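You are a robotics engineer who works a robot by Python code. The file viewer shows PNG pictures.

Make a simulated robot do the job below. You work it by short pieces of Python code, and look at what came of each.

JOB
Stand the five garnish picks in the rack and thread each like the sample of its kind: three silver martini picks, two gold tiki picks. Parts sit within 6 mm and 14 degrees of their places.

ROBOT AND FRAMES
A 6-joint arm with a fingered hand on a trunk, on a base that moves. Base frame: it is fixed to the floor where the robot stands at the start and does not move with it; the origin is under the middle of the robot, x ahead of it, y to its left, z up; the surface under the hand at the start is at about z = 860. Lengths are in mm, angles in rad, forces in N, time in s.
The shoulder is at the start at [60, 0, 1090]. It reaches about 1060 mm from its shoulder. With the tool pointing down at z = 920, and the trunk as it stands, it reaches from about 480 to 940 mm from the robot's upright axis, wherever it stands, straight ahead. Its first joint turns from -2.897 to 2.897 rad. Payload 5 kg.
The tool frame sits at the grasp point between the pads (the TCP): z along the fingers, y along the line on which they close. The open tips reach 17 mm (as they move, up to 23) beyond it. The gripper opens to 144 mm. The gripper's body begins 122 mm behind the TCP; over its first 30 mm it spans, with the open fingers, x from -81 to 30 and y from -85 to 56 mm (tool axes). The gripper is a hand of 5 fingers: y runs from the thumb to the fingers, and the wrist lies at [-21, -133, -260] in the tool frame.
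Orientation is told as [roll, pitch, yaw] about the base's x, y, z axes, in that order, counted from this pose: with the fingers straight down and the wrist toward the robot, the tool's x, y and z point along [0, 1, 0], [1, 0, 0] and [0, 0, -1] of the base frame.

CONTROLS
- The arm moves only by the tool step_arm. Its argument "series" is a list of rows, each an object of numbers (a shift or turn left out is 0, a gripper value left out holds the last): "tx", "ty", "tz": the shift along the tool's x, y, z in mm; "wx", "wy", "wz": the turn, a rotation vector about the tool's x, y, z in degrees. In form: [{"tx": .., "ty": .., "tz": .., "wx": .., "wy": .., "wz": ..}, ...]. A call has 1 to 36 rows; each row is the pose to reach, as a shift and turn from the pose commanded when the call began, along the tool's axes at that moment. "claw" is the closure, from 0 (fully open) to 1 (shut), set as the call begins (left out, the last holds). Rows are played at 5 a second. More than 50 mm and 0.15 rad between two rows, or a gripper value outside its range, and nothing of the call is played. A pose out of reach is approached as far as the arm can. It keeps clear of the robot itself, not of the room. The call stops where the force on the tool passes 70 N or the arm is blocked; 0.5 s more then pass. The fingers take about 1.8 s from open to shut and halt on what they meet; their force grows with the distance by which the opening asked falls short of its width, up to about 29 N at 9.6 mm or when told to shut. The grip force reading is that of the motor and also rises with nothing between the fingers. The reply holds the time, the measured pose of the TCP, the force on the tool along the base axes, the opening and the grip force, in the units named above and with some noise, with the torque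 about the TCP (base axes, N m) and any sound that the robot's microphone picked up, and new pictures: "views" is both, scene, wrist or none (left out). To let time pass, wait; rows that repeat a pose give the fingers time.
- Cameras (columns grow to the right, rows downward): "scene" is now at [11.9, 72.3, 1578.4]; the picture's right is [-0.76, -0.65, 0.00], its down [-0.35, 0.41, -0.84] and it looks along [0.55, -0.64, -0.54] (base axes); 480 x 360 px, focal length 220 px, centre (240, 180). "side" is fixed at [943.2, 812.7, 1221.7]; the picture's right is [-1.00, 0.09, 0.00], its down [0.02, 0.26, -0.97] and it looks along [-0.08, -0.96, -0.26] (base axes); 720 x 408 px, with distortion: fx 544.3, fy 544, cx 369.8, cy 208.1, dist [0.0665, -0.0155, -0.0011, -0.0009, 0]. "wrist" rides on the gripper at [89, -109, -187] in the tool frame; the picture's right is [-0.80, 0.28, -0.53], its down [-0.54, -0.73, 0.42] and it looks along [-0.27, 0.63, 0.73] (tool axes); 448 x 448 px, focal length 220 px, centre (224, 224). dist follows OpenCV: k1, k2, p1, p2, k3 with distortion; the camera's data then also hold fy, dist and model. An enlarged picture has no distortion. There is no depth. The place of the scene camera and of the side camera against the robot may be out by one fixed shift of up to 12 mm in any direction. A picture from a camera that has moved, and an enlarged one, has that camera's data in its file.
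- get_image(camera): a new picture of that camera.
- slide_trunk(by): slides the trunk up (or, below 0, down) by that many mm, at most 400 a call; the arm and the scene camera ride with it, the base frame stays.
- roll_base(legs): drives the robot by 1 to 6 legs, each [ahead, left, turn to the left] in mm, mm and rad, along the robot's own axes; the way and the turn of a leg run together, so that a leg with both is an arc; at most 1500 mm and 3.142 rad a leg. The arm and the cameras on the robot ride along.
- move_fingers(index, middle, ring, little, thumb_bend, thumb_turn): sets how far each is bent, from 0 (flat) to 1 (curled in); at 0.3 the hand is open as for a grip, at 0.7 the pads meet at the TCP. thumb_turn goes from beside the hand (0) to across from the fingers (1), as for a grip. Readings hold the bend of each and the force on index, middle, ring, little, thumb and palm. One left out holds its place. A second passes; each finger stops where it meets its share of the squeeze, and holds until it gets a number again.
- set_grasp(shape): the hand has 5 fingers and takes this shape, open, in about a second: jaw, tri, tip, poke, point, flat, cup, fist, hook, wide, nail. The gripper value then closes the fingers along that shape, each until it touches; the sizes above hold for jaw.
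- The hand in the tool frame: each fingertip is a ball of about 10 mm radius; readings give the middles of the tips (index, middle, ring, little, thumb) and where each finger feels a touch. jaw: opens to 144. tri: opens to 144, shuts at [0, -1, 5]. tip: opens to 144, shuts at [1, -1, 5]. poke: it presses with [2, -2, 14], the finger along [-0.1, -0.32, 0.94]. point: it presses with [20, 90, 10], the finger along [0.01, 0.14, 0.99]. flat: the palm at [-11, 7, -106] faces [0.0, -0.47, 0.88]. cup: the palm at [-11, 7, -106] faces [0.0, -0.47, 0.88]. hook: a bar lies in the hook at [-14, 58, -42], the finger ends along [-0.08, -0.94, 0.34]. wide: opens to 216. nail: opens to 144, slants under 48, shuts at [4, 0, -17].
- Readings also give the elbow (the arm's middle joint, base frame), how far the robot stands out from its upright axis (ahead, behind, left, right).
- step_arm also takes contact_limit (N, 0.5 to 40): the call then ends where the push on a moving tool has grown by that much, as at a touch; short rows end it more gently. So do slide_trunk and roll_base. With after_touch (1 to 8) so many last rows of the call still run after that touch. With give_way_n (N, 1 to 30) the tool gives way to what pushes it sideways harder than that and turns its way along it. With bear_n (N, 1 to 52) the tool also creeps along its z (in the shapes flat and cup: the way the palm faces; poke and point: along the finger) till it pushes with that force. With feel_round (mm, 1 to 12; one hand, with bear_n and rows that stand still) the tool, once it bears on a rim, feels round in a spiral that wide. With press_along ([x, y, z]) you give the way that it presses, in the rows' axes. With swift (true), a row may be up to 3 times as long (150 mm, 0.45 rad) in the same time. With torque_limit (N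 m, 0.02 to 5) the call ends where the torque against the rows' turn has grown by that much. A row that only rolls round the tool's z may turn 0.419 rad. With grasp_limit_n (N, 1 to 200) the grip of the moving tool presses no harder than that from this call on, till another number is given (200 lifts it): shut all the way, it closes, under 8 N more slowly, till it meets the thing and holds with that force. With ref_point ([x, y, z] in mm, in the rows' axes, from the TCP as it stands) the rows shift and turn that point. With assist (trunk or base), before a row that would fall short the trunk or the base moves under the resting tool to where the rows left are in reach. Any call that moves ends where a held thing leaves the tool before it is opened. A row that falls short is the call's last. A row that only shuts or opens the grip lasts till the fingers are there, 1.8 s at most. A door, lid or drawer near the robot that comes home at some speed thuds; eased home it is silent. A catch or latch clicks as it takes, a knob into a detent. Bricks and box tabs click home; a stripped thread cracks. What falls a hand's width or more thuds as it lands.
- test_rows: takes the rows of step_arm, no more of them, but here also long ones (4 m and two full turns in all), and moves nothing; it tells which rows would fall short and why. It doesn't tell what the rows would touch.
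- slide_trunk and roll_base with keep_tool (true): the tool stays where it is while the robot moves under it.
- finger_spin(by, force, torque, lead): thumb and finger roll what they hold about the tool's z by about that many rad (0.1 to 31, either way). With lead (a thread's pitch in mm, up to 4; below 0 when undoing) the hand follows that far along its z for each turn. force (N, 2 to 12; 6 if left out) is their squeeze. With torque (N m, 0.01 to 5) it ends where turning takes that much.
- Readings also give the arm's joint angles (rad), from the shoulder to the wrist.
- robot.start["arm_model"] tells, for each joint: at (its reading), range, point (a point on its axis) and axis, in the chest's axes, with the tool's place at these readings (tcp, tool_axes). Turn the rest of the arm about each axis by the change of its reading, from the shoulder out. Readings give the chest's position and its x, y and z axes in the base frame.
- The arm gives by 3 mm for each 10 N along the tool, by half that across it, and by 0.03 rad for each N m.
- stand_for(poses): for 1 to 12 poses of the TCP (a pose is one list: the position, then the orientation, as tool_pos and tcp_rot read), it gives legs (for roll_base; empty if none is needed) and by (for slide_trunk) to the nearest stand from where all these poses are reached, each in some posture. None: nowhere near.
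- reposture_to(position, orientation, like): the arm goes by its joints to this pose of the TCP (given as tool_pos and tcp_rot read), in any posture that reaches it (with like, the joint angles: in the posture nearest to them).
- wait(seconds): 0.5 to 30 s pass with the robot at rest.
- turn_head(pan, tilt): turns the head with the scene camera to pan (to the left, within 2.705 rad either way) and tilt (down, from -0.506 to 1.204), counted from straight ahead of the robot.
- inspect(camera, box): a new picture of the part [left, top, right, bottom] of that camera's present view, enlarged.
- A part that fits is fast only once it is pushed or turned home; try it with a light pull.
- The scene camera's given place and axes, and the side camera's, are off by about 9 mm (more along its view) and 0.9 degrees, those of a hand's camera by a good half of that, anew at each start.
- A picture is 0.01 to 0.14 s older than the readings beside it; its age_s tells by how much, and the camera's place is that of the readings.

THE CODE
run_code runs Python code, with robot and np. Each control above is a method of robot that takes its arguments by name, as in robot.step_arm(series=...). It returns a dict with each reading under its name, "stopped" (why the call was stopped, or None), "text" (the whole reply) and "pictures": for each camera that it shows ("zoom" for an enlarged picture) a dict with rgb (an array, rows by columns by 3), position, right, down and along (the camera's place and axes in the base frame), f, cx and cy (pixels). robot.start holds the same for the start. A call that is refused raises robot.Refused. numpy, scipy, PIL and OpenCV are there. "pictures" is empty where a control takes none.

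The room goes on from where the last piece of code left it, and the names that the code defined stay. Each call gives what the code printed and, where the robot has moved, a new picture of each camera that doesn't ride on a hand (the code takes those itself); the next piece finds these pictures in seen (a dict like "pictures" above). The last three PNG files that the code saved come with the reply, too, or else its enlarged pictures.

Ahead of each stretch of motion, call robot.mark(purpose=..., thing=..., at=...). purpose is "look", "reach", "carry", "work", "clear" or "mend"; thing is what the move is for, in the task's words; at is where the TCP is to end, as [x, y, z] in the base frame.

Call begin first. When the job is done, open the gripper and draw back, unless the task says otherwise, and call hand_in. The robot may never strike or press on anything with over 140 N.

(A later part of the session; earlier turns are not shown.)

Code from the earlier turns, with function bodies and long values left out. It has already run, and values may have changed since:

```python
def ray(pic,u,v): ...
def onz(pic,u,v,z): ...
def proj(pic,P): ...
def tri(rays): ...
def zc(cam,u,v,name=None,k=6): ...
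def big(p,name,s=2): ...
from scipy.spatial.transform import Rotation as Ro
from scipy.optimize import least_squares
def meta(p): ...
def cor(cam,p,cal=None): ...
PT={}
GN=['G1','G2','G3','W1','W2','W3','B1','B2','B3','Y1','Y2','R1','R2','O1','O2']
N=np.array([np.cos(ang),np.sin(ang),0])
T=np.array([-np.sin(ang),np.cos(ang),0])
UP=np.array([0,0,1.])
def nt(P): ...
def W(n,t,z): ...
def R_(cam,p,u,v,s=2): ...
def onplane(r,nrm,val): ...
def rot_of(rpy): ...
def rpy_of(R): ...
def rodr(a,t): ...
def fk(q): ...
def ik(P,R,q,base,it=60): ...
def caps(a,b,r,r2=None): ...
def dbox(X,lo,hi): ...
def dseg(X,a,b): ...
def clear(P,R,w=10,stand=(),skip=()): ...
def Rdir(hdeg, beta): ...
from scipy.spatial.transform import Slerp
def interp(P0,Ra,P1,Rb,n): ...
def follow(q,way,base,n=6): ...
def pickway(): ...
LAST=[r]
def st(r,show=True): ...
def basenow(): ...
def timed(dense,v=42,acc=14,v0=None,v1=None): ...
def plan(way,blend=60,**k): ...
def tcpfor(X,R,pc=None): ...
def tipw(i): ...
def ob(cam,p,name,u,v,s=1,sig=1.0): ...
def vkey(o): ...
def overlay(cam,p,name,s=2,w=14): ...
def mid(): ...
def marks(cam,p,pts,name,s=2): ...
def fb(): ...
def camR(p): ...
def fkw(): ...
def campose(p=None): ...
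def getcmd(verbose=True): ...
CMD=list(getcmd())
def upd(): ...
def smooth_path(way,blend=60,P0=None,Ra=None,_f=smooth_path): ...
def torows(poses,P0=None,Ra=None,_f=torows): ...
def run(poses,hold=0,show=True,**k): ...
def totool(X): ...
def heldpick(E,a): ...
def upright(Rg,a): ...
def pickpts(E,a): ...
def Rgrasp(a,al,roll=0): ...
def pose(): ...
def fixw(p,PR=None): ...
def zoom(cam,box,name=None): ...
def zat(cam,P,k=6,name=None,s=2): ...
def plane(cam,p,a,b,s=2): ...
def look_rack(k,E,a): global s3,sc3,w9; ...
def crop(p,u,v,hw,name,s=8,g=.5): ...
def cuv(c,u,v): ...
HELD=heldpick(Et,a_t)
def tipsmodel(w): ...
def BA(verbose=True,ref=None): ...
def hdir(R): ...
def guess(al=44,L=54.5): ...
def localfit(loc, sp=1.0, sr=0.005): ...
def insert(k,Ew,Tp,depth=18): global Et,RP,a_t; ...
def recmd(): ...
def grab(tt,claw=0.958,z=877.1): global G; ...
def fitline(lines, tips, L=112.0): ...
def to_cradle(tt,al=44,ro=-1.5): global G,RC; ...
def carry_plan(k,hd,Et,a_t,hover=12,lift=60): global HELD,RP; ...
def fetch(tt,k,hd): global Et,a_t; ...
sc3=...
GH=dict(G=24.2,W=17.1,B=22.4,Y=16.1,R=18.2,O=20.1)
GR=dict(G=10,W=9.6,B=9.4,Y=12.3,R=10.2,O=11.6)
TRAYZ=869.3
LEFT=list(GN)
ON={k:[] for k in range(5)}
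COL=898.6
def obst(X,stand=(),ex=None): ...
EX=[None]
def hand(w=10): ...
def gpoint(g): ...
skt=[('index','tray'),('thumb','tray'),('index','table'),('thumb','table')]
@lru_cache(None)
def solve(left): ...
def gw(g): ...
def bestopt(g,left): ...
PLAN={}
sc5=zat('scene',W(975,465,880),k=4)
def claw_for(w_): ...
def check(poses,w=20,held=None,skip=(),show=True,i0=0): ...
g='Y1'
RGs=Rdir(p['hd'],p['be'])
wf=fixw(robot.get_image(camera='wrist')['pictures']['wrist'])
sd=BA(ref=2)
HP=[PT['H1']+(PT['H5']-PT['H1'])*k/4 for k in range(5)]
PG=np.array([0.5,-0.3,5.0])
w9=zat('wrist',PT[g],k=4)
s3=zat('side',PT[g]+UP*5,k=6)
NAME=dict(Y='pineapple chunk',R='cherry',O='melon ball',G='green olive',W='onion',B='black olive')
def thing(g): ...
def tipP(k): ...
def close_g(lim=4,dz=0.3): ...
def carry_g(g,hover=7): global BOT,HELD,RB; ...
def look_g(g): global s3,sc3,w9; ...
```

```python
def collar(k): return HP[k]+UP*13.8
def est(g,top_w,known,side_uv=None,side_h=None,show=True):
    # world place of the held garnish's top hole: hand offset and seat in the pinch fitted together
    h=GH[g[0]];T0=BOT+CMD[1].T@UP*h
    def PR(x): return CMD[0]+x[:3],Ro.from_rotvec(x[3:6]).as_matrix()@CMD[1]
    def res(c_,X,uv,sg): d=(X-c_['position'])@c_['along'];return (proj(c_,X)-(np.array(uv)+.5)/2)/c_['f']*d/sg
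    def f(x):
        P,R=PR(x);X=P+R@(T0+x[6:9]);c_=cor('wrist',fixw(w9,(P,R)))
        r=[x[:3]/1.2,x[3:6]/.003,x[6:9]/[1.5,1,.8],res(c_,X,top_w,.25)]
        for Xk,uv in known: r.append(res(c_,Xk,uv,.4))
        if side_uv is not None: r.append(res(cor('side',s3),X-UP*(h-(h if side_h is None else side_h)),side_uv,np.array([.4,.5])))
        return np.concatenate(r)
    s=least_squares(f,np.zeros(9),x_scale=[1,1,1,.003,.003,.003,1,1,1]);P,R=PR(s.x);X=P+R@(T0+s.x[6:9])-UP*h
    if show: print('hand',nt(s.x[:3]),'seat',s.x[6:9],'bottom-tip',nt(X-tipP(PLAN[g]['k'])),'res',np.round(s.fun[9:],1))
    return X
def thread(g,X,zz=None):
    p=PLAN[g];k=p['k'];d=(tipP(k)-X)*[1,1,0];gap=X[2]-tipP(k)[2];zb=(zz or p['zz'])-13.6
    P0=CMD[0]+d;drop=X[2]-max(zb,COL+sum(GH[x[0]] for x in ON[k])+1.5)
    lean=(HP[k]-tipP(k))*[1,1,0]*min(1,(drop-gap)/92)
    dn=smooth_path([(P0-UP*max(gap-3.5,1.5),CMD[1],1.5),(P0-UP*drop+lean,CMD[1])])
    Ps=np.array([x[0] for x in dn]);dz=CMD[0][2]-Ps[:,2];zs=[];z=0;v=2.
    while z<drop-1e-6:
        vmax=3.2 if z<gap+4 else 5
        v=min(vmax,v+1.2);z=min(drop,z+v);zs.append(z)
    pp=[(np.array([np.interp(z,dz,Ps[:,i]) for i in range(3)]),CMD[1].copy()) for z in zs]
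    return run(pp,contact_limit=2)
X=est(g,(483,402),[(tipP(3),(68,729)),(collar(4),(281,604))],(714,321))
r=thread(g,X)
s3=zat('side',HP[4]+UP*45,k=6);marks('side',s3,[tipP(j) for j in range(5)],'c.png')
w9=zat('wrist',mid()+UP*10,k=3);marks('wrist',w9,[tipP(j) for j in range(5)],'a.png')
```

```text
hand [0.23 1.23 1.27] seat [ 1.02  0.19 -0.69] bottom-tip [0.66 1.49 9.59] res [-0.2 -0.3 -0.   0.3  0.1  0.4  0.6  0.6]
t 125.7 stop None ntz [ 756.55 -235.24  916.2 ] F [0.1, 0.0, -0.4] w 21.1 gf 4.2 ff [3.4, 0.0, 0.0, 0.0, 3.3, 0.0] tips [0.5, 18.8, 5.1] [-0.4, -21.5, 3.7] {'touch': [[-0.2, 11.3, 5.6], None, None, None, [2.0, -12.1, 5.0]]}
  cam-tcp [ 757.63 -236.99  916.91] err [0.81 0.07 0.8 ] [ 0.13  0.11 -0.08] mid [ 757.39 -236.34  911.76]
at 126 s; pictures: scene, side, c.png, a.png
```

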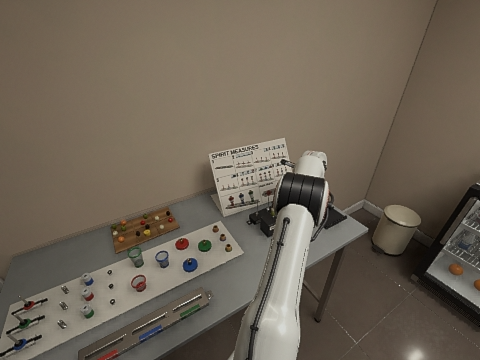

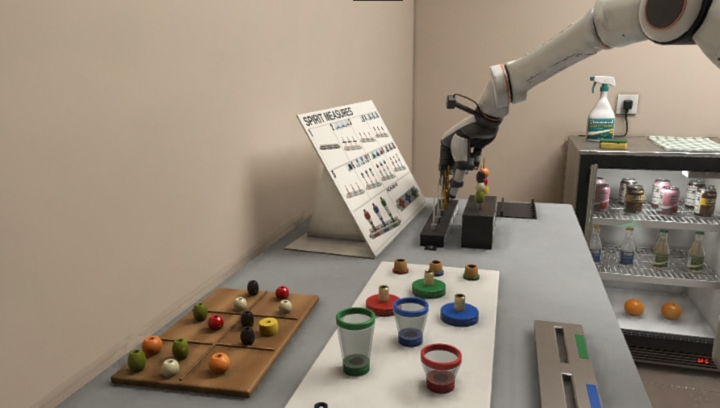

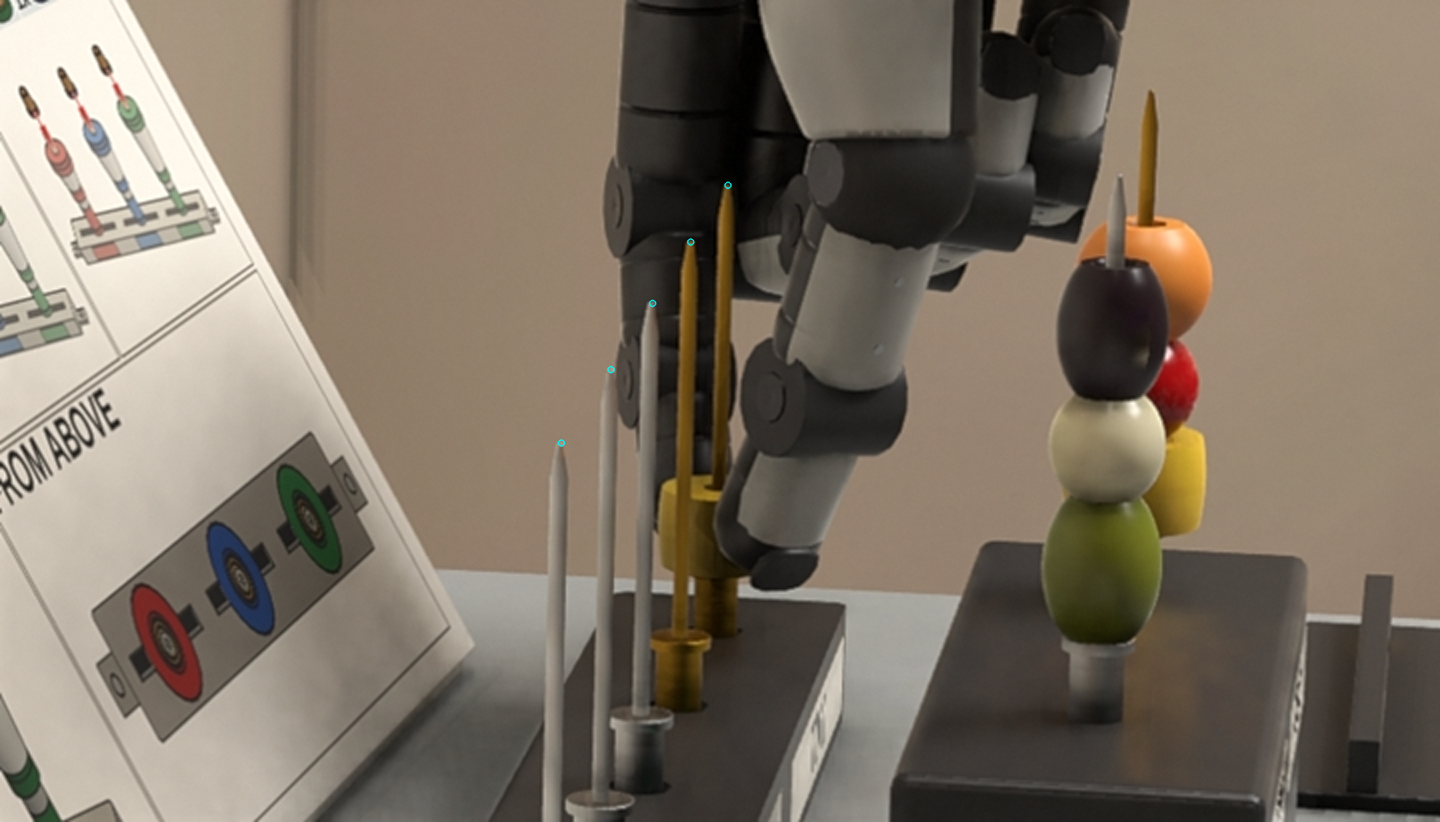

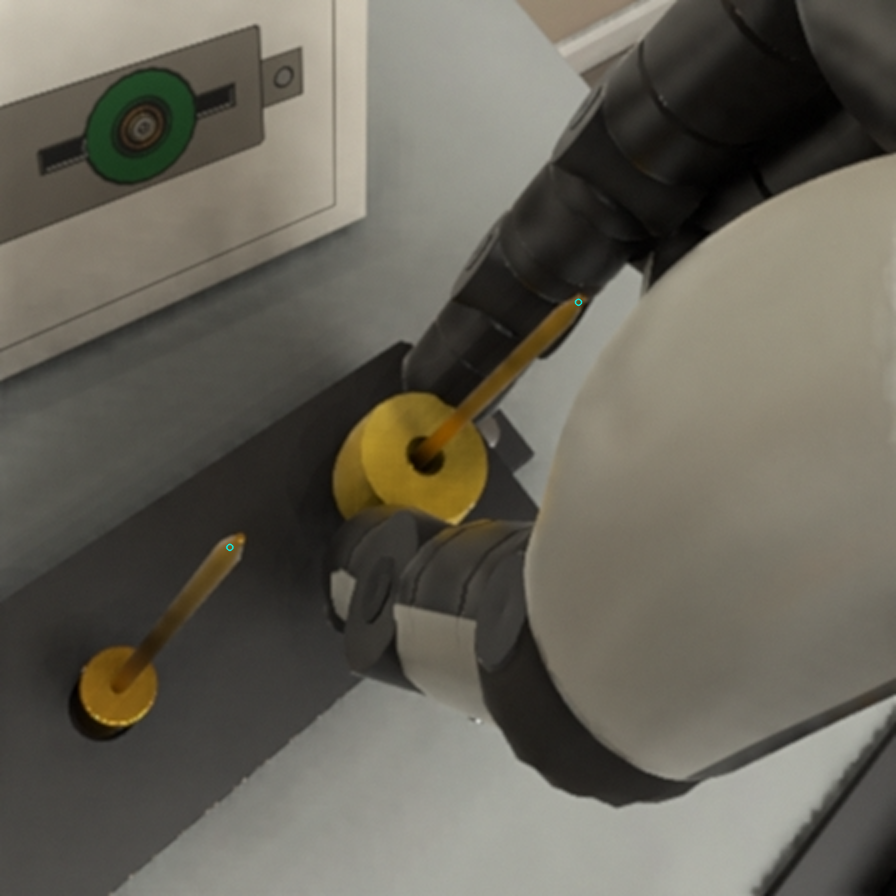

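```python
ZP=13.2
def release(g):
    k=PLAN[g]['k'];robot.mark(purpose='clear',thing=thing(g),at=(tipP(k)+UP*40).tolist())
    r=run([tuple(CMD)],claw=claw_for(2*GR[g[0]]+9));ON[k].append(g);EX[0]=None
    return max(r['finger forces'])<0.6
def reach_g(g,prev,hover=0):
    global RGs
    p=PLAN[g];RGs=Rdir(p['hd'],p['be']);EX[0]=g;k=PLAN[prev]['k'];Rm=Slerp([0,1],Ro.from_matrix([CMD[1],RGs]))
    Gp=gpoint(g)-RGs@PG;up=CMD[0]*[1,1,0]+UP*1030
    way=[(up,CMD[1],28),(W(800,150,1025),Rm(.2).as_matrix(),120),(Gp+UP*85-N*max(0,nt(Gp)[0]-990)*.2,RGs,48),(Gp+UP*hover,RGs)]
    w_=max(gw(g),2*GR[prev[0]]+4)
    pp=plan(way,v=48,acc=12,v0=11,v1=6)
    own=[(a_,'p%d'%k) for a_ in('index','thumb','curl')]
    cl,e=check(pp,w=w_,skip=skt+own)
    i0=next(i for i,(P,R) in enumerate(pp) if np.linalg.norm((P-CMD[0])[:2])>2.5);print('leaves at z',pp[i0][0][2].round(),pp[i0+1][0][2].round(),np.linalg.norm((pp[i0][0]-CMD[0])[:2]).round(1))
    if cl<2 or e>1: print('NOT RUN');return False
    robot.mark(purpose='reach',thing=thing(g),at=Gp.tolist())
    r=run(pp,claw=claw_for(w_));recmd();return not r['stopped']
def look_t(g):
    global w9,s3
    w9=zat('wrist',PT[g],k=4);marks('wrist',w9,[PT[k] for k in LEFT]+fb(),'a.png')
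    s3=zat('side',PT[g]+UP*5,k=6);marks('side',s3,[PT[k] for k in LEFT],'c.png')
def look_rackside(name='b.png'):
    p=zat('side',HP[2]+UP*55,k=5);big(p,name,1.5)
if release(g):
    prev,g=g,'R1'
    if reach_g(g,prev): look_rackside();look_t(g)
```

```text
t 127.2 stop None ntz [ 756.46 -235.28  916.4 ] F [-0.7, 0.0, 0.7] w 30.7 gf 0.1 ff [0.0, 0.1, 0.0, 0.1, 0.1, 0.1] tips [-0.3, 25.4, 6.1] [0.1, -27.5, 3.8] {}
  cam-tcp [ 757.59 -236.97  917.16] err [0.76 0.08 1.05] [ 0.11  0.12 -0.08] mid [ 757.63 -236.91  911.16]
rows 26 ikerr 0.0 sv 66 dj 0.18 clear [(8.9, 'index', 'G3', 25), (9.0, 'index', 'G3', 24)] held [(99,)]
leaves at z 1030.0 1029.0 29.9
t 133.6 stop None ntz [987.49 463.94 886.3 ] F [0.0, 0.5, 0.1] w 26.6 gf 0.0 ff [0.3, 0.0, 0.1, 0.1, 0.0, 0.0] tips [1.3, 24.0, 6.3] [-0.3, -24.7, 4.1] {}
  cam-tcp [988.18 462.52 889.15] err [ 0.87 -1.35  1.81] [ 0.15  0.08 -0.05] mid [988.92 463.38 882.26]
drift [ 0.2  -0.15  0.37] 0.12
at 134 s; pictures: scene, side, b.png, a.png, c.png
```

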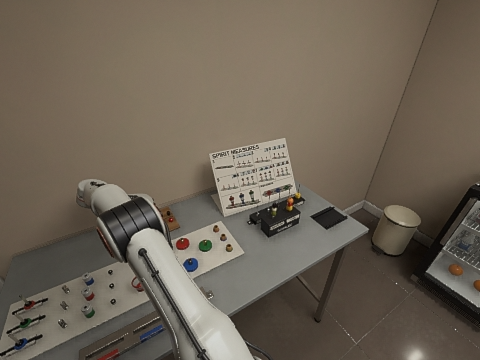

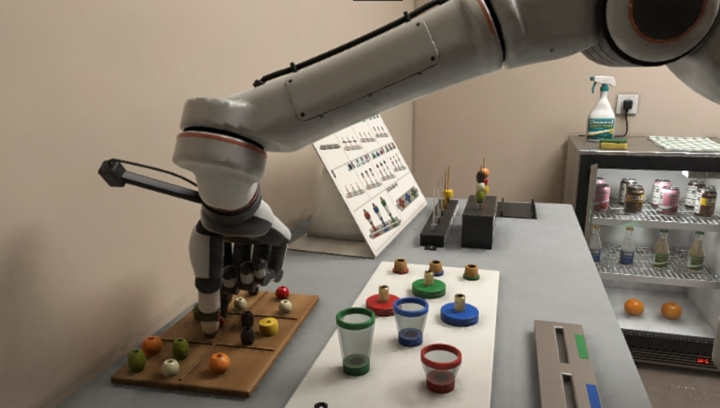

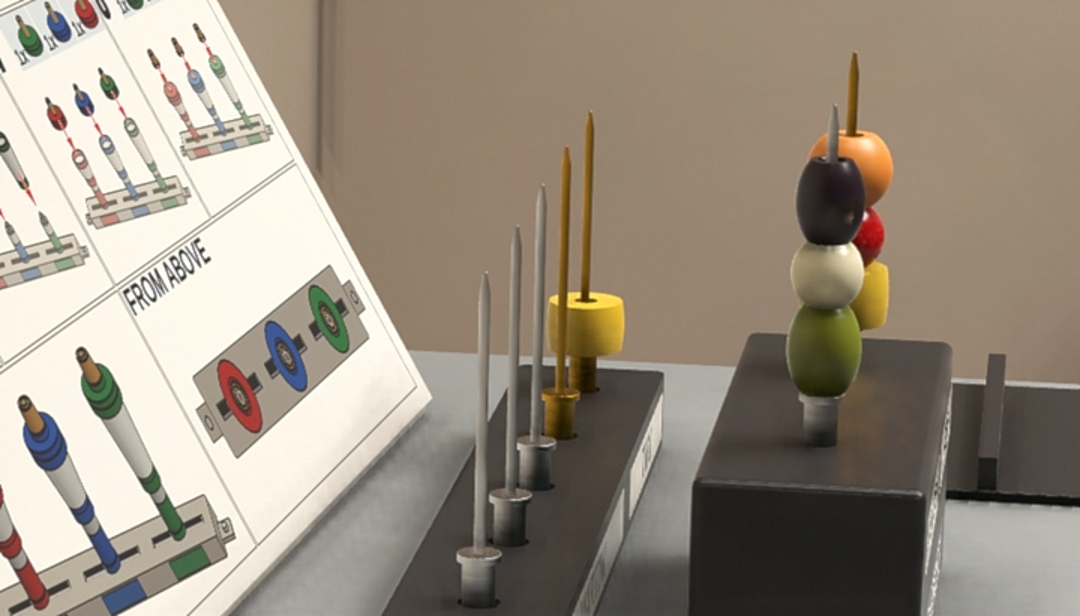

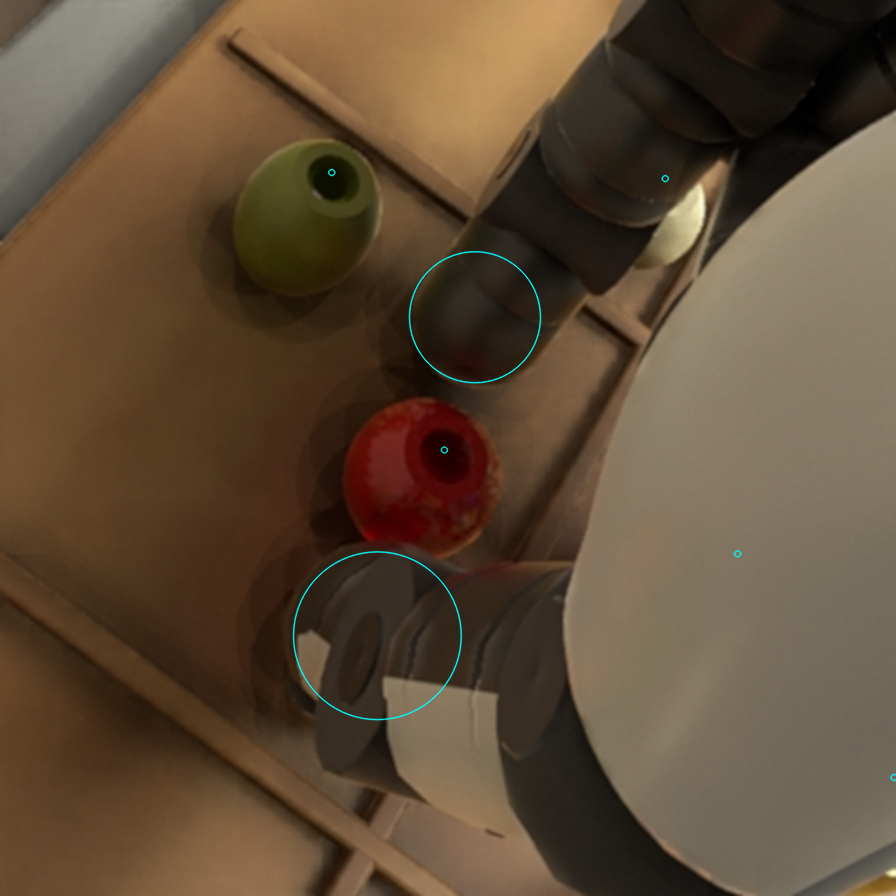

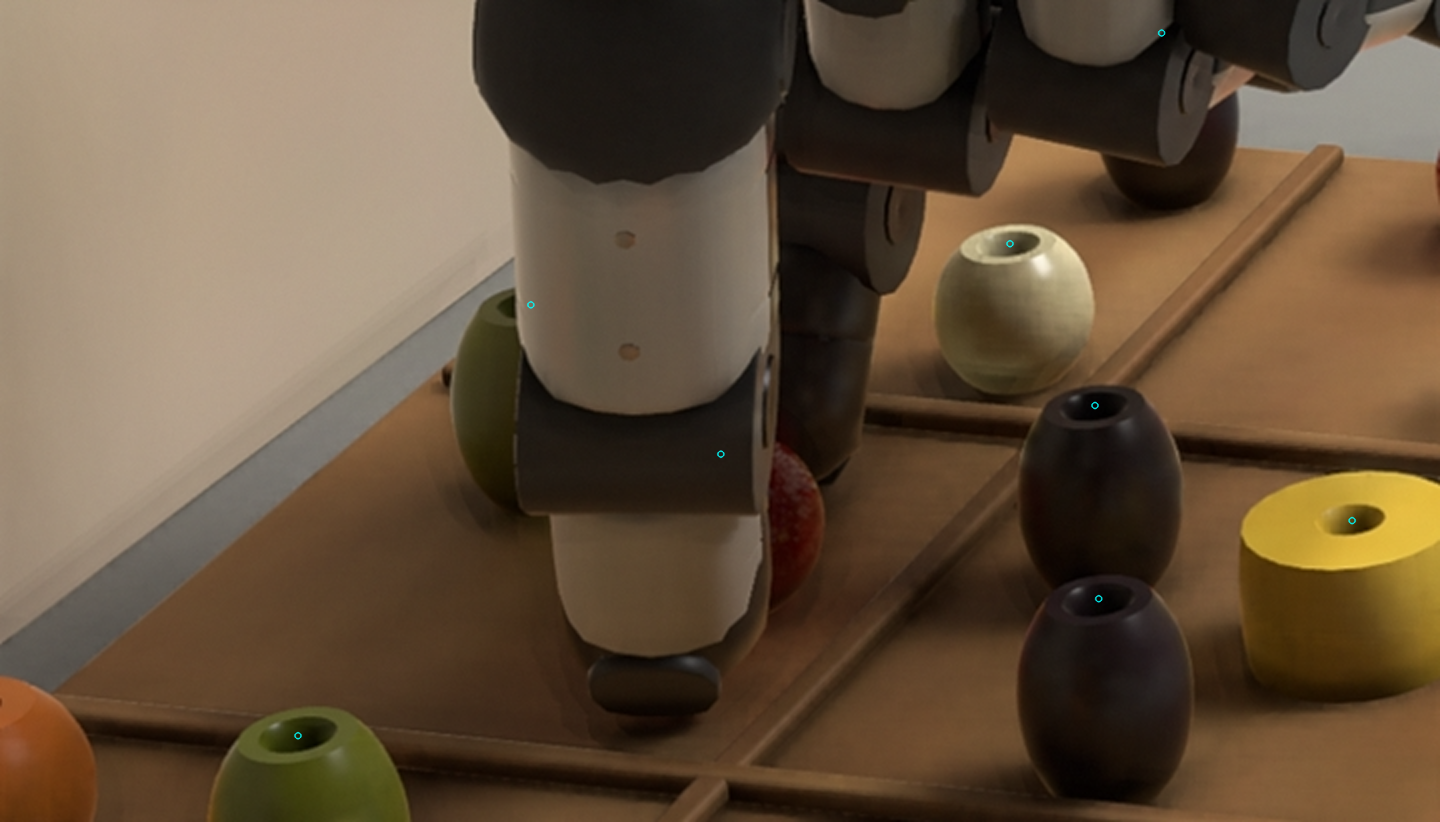

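```python
print(g,prev,ON,LEFT)
if close_g() and carry_g(g): look_g(g)
```

```text
R1 Y1 {0: [], 1: [], 2: [], 3: [], 4: ['Y1']} ['G1', 'G2', 'G3', 'W1', 'W2', 'W3', 'B1', 'B2', 'B3', 'Y2', 'R1', 'R2', 'O1', 'O2']
t 134.3 stop None ntz [988.44 462.15 888.4 ] F [-1.2, -1.2, 3.0] w 9.1 gf 3.7 ff [4.0, 0.1, 0.0, 0.1, 1.9, 0.0] tips [0.9, 17.0, 7.1] [-0.1, -20.1, 4.6] {'touch': [[-3.0, 11.8, 12.3], None, None, None, [2.4, -11.1, 7.1]]}
  cam-tcp [987.51 460.84 889.21] err [ 0.34 -3.14  1.85] [ 0.15  0.05 -0.02] mid [988.41 464.93 881.61]
at 134 s; pictures: scene, side
```

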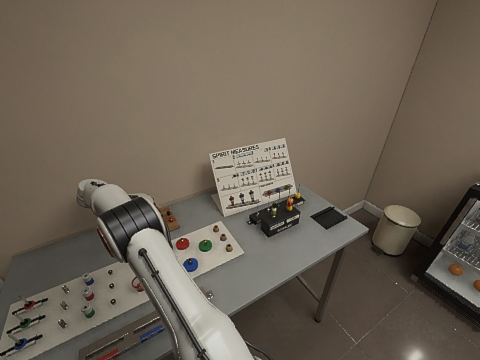

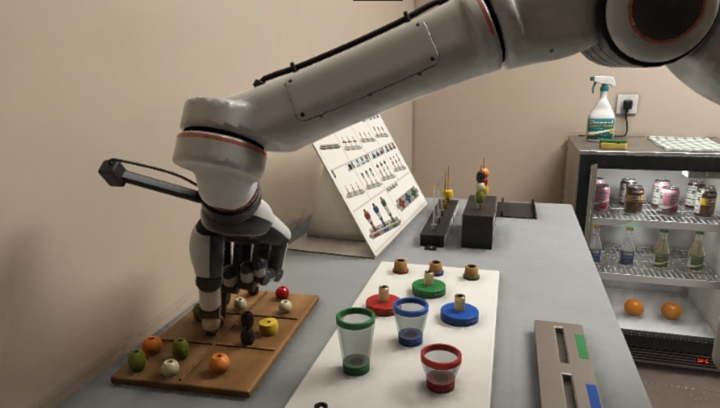

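```python
import inspect as _i
print(GR,GH,gw('R1'),nt(PT['R1']))
look_t(g)
```

```text
{'G': 10, 'W': 9.6, 'B': 9.4, 'Y': 12.3, 'R': 10.2, 'O': 11.6} {'G': 24.2, 'W': 17.1, 'B': 22.4, 'Y': 16.1, 'R': 18.2, 'O': 20.1} 27.9 [988.56 464.49 887.52]
at 134 s; pictures: a.png, c.png
```

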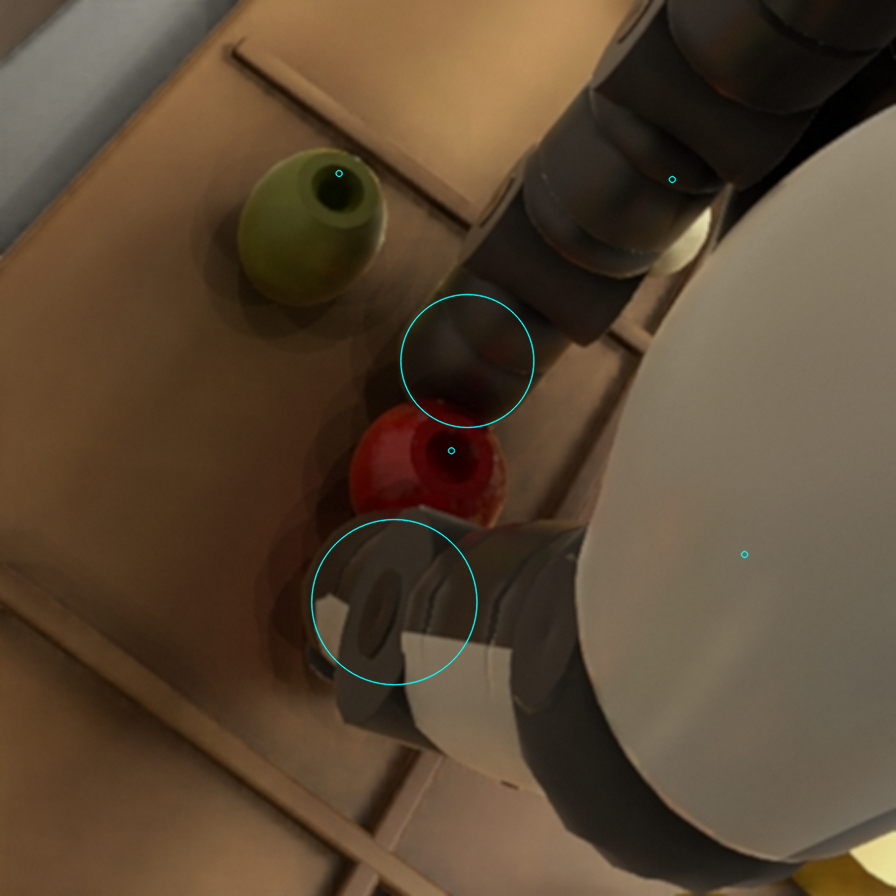

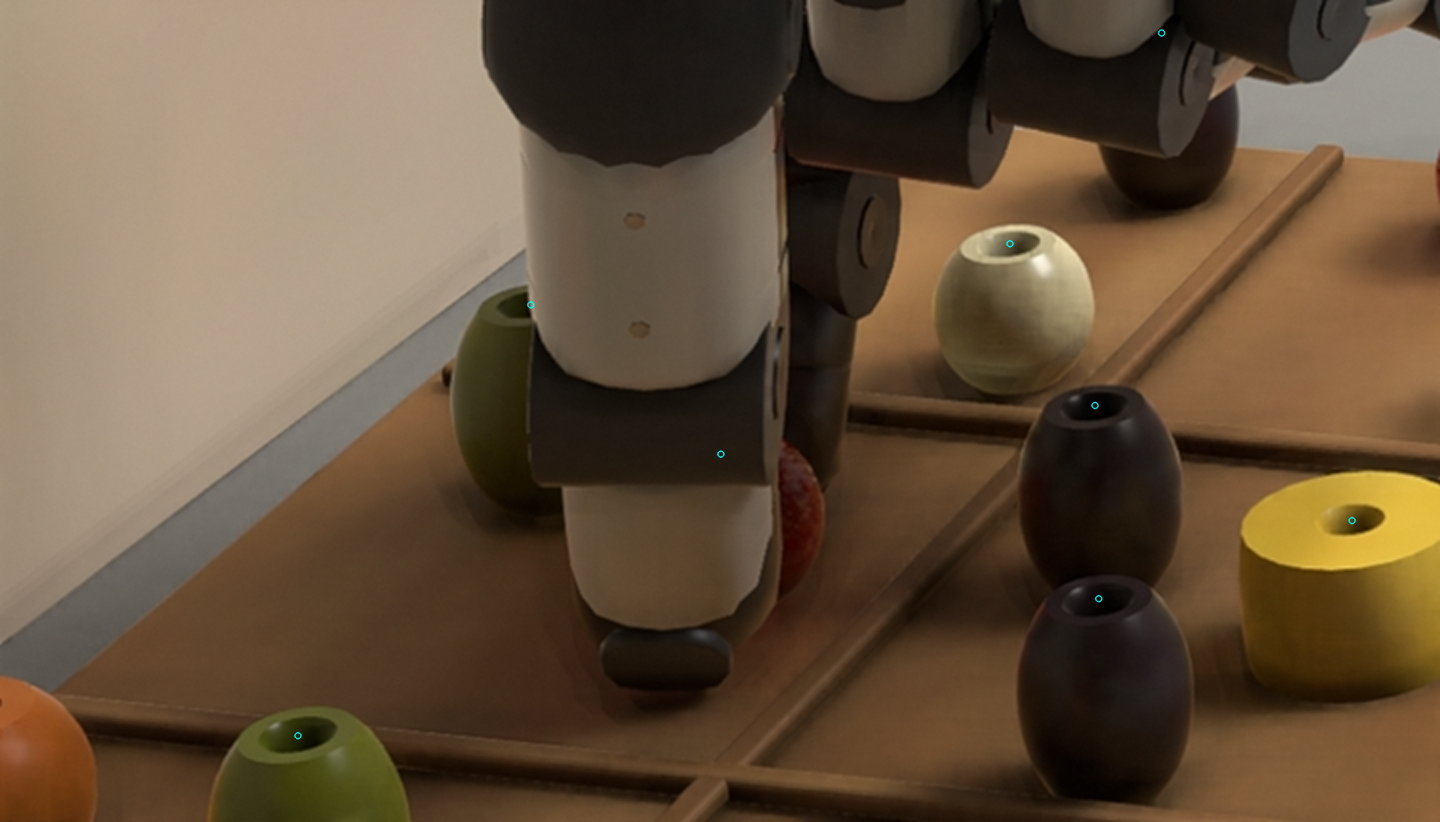

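```python
if carry_g(g): look_g(g)
```

```text
rows 23 ikerr 0.0 sv 66 dj 0.17 clear [(16.8, 'thumb', 'p4', 22), (18.9, 'index', 'p4', 21)] held [(4.2, 'p4', 22), (8.6, 'p4', 21)]
t 140.0 stop None ntz [ 758.94 -235.99 1002.9 ] F [0.9, 0.1, -0.4] w 10.5 gf 3.0 ff [3.3, 0.1, 0.0, 0.1, 3.2, 0.0] tips [0.5, 16.1, 7.1] [1.0, -19.8, 3.0] {'touch': [[0.0, 8.1, 8.1], None, None, None, [1.9, -11.3, 7.5]]}
  cam-tcp [ 758.87 -235.84 1001.61] err [ 0.81  0.03 -0.49] [-0.03 -0.13 -0.25] mid [ 758.98 -234.24  997.15]
drift [-0.3   0.06  0.5 ] 0.06
at 140 s; pictures: scene, side, a.png, c.png, b.png
```

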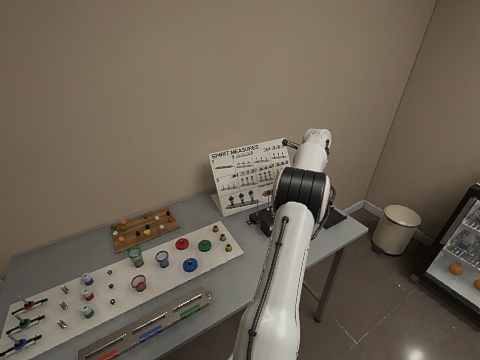

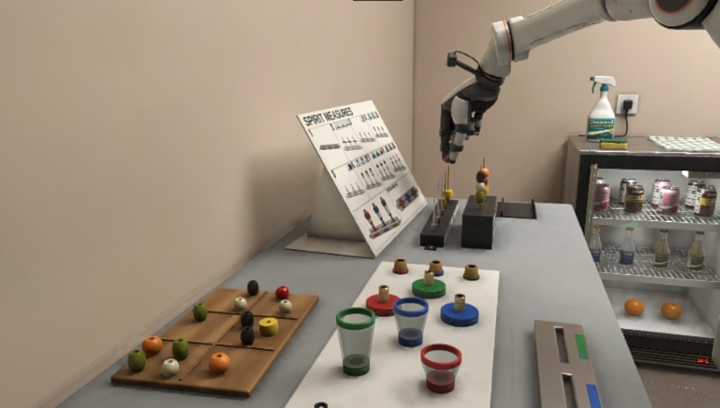

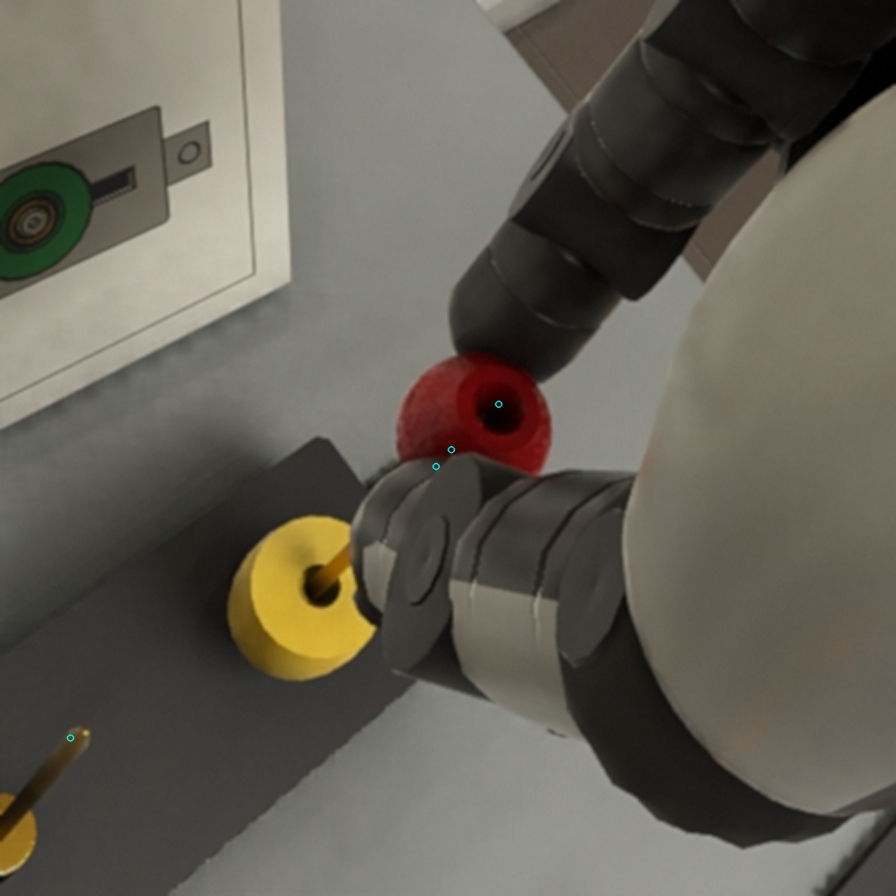

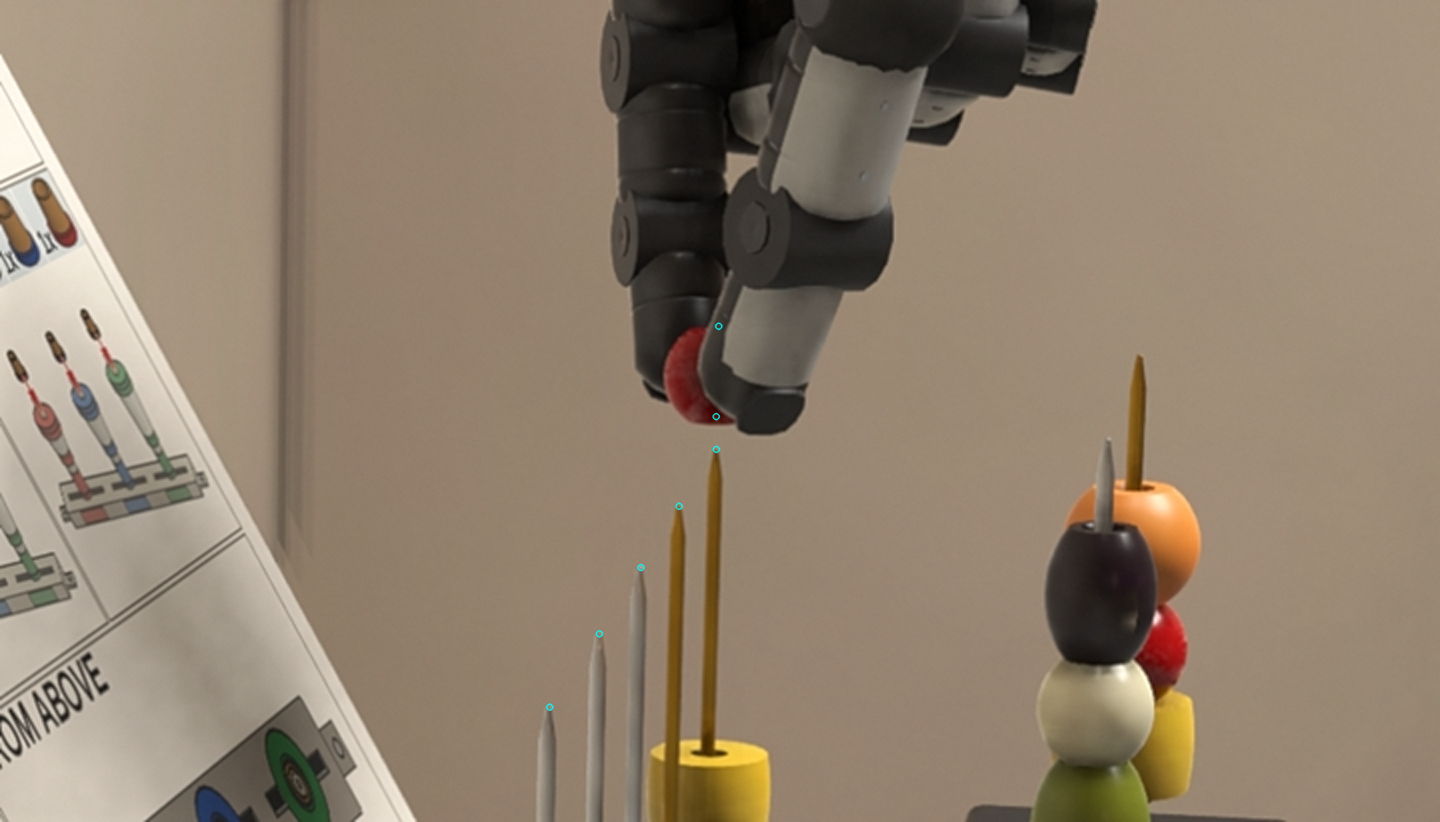

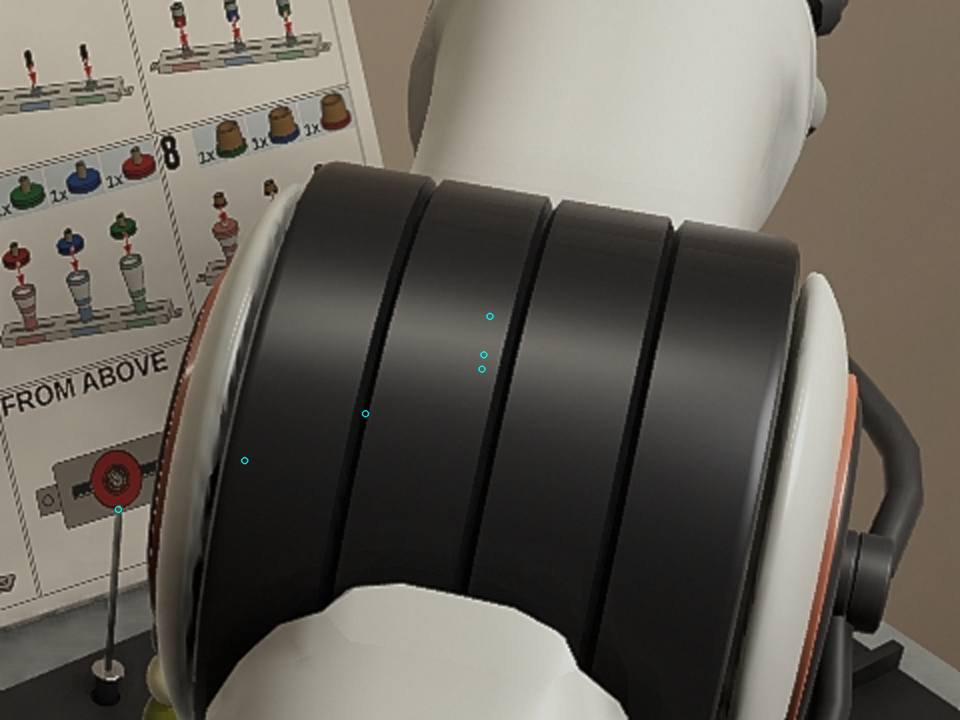

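```python
X=est(g,(500,408),[(tipP(3),(86,733)),(collar(4)+UP*16.1,(322,585))],(715,422),0)
d=nt(X-tipP(4))
if np.hypot(d[0],d[1])<2.5:
    r=thread(g,X)
    s3=zat('side',tipP(4)-UP*40,k=6);marks('side',s3,[tipP(j) for j in range(5)],'c.png')
    w9=zat('wrist',CMD[0]+CMD[1]@BOT,k=4);marks('wrist',w9,[tipP(j) for j in range(5)],'a.png')
```

```text
hand [ 0.71  1.35 -0.51] seat [-0.59 -0.27  0.25] bottom-tip [0.34 1.27 5.76] res [ 0.1  0.1 -0.7  0.5  0.1 -0.8 -0.4 -0.2]
t 143.4 stop None ntz [ 758.45 -236.69  935.4 ] F [0.5, -0.6, 0.3] w 10.5 gf 3.0 ff [3.2, 0.1, 0.0, 0.1, 3.3, 0.0] tips [0.5, 16.1, 7.1] [1.0, -19.8, 3.0] {'touch': [[0.2, 7.2, 8.2], None, None, None, [1.6, -10.4, 6.4]]}
  cam-tcp [ 759.05 -237.38  936.54] err [ 1.18 -0.2   1.42] [-0.   -0.19 -0.19] mid [ 758.8  -235.55  930.17]
at 143 s; pictures: scene, side, c.png, a.png
```

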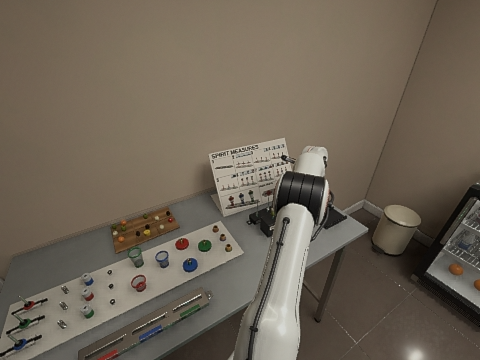

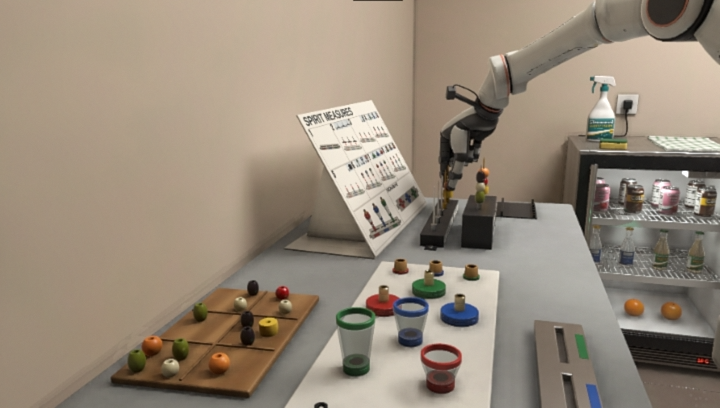

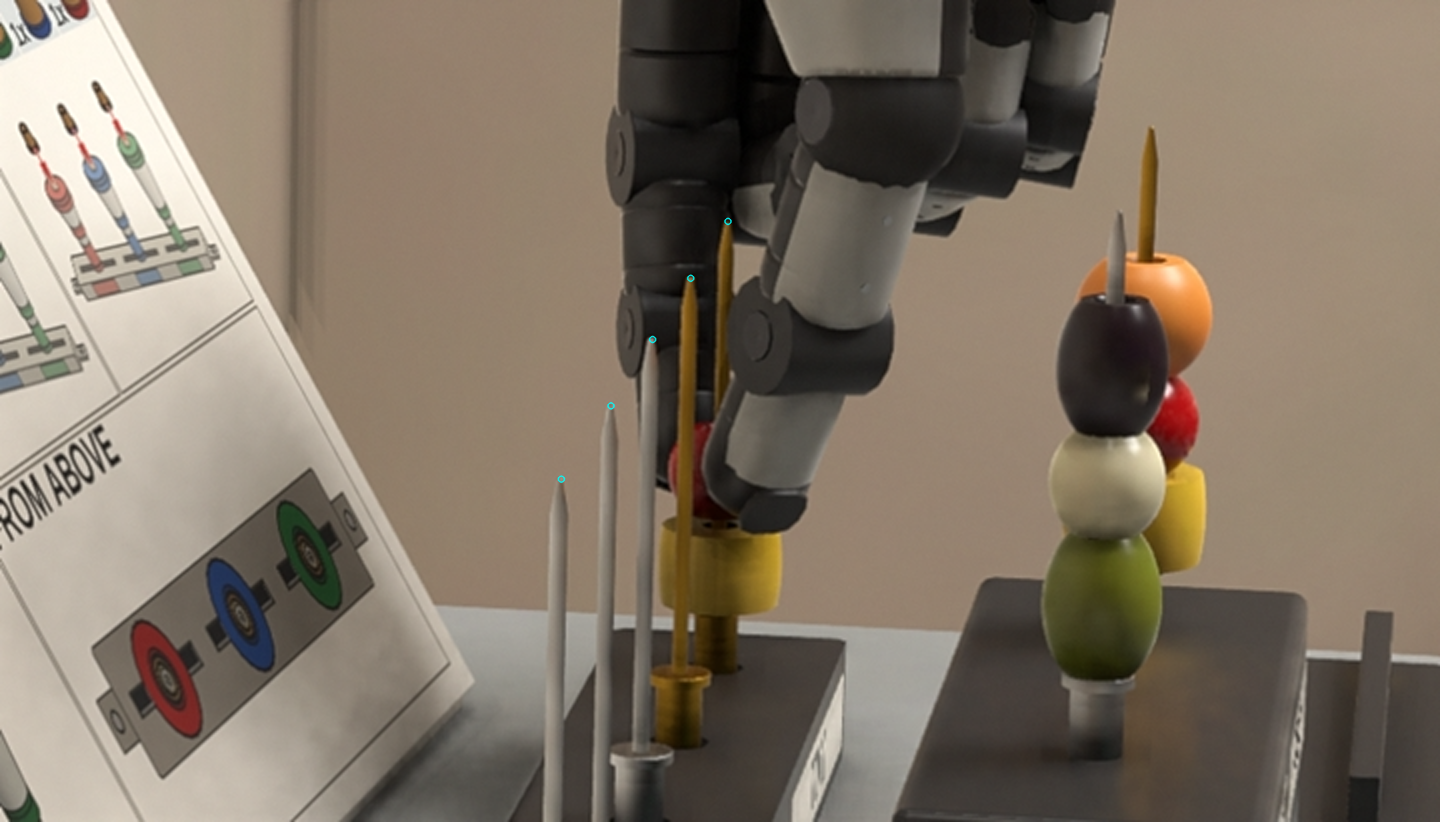

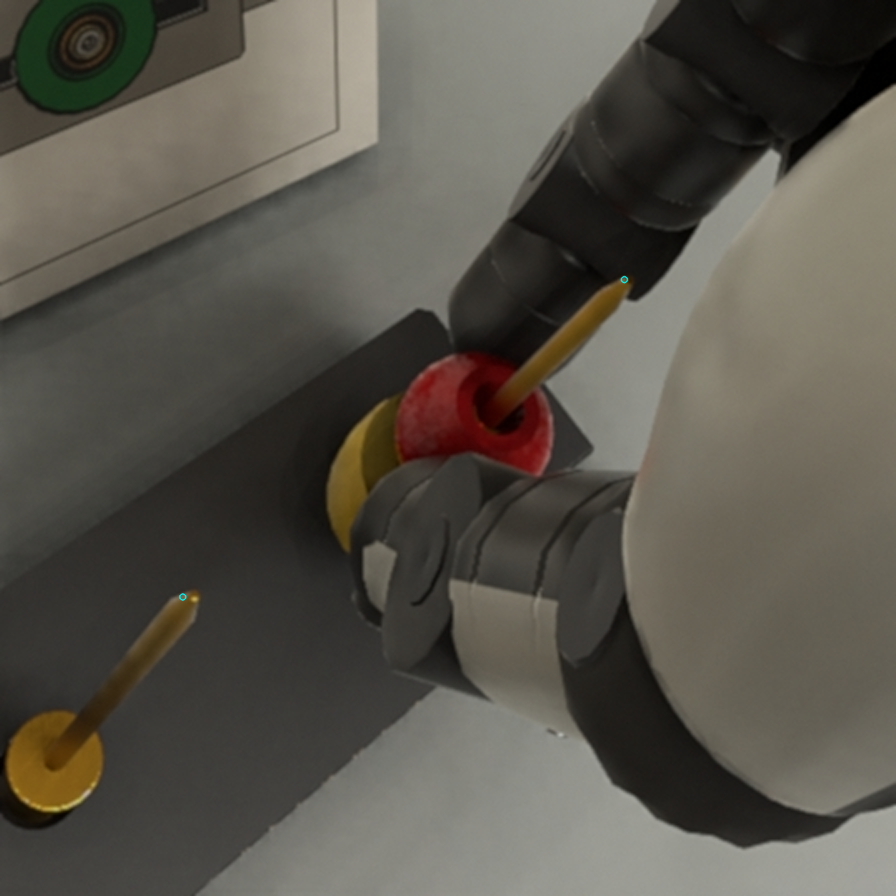

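```python
print(PLAN)
if release(g):
    prev,g=g,'G3'
    if reach_g(g,prev): look_rackside(); look_t(g)
```

```text
{'Y1': {'k': 4, 'be': 10, 'hd': 26, 'h2': 30, 'zz': 913.2}, 'R1': {'k': 4, 'be': 10, 'hd': 14, 'h2': 30, 'zz': 929.3000000000001}, 'G3': {'k': 0, 'be': 10, 'hd': 30, 'h2': 40, 'zz': 943.2}, 'W2': {'k': 0, 'be': 10, 'hd': 40, 'h2': 40, 'zz': 943.4000000000001}, 'B1': {'k': 0, 'be': 10, 'hd': 40, 'h2': 40, 'zz': 954.5}, 'G1': {'k': 1, 'be': 18, 'hd': 52, 'h2': 45, 'zz': 949.2}, 'O1': {'k': 4, 'be': 18, 'hd': 26, 'h2': 30, 'zz': 947.5}, 'W3': {'k': 1, 'be': 10, 'hd': 52, 'h2': 40, 'zz': 943.4000000000001}, 'B3': {'k': 1, 'be': 10, 'hd': 58, 'h2': 40, 'zz': 954.5}, 'G2': {'k': 2, 'be': 10, 'hd': 66, 'h2': 40, 'zz': 943.2}, 'W1': {'k': 2, 'be': 10, 'hd': 45, 'h2': 40, 'zz': 943.4000000000001}, 'Y2': {'k': 3, 'be': 10, 'hd': 22, 'h2': 40, 'zz': 943.2}, 'B2': {'k': 2, 'be': 10, 'hd': 40, 'h2': 40, 'zz': 954.5}, 'R2': {'k': 3, 'be': 10, 'hd': 40, 'h2': 40, 'zz': 943.3000000000001}, 'O2': {'k': 3, 'be': 10, 'hd': 40, 'h2': 40, 'zz': 947.5}}
t 144.9 stop None ntz [ 758.41 -236.6   935.6 ] F [0.7, 0.8, 0.6] w 27.5 gf 0.1 ff [0.0, 0.0, 0.0, 0.0, 0.0, 0.0] tips [1.2, 24.9, 6.2] [-0.4, -25.8, 4.8] {}
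  cam-tcp [ 758.94 -237.31  936.73] err [ 1.07 -0.12  1.62] [-0.  -0.2 -0.2] mid [ 759.49 -237.2   929.74]
rows 25 ikerr 0.0 sv 69 dj 0.19 clear [(14.1, 'index', 'wall', 24), (14.4, 'index', 'wall', 23)] held [(99,)]
leaves at z 1024.0 1029.0 8.2
t 150.4 stop None ntz [1022.15  447.09  888.4 ] F [0.5, 0.2, 1.3] w 24.5 gf 0.1 ff [1.9, 0.1, 0.0, 0.1, 0.0, 0.1] tips [1.2, 20.9, 5.8] [1.1, -25.1, 5.2] {'touch': [[-7.1, 24.2, 14.4], None, None, None, None]}
  cam-tcp [1020.53  447.21  887.78] err [-1.61  2.46  0.44] [-0.1  -0.1  -0.18] mid [1023.48  446.62  882.11]
drift [-0.22  0.26 -0.44] 0.18
at 150 s; pictures: scene, side, b.png, a.png, c.png
```

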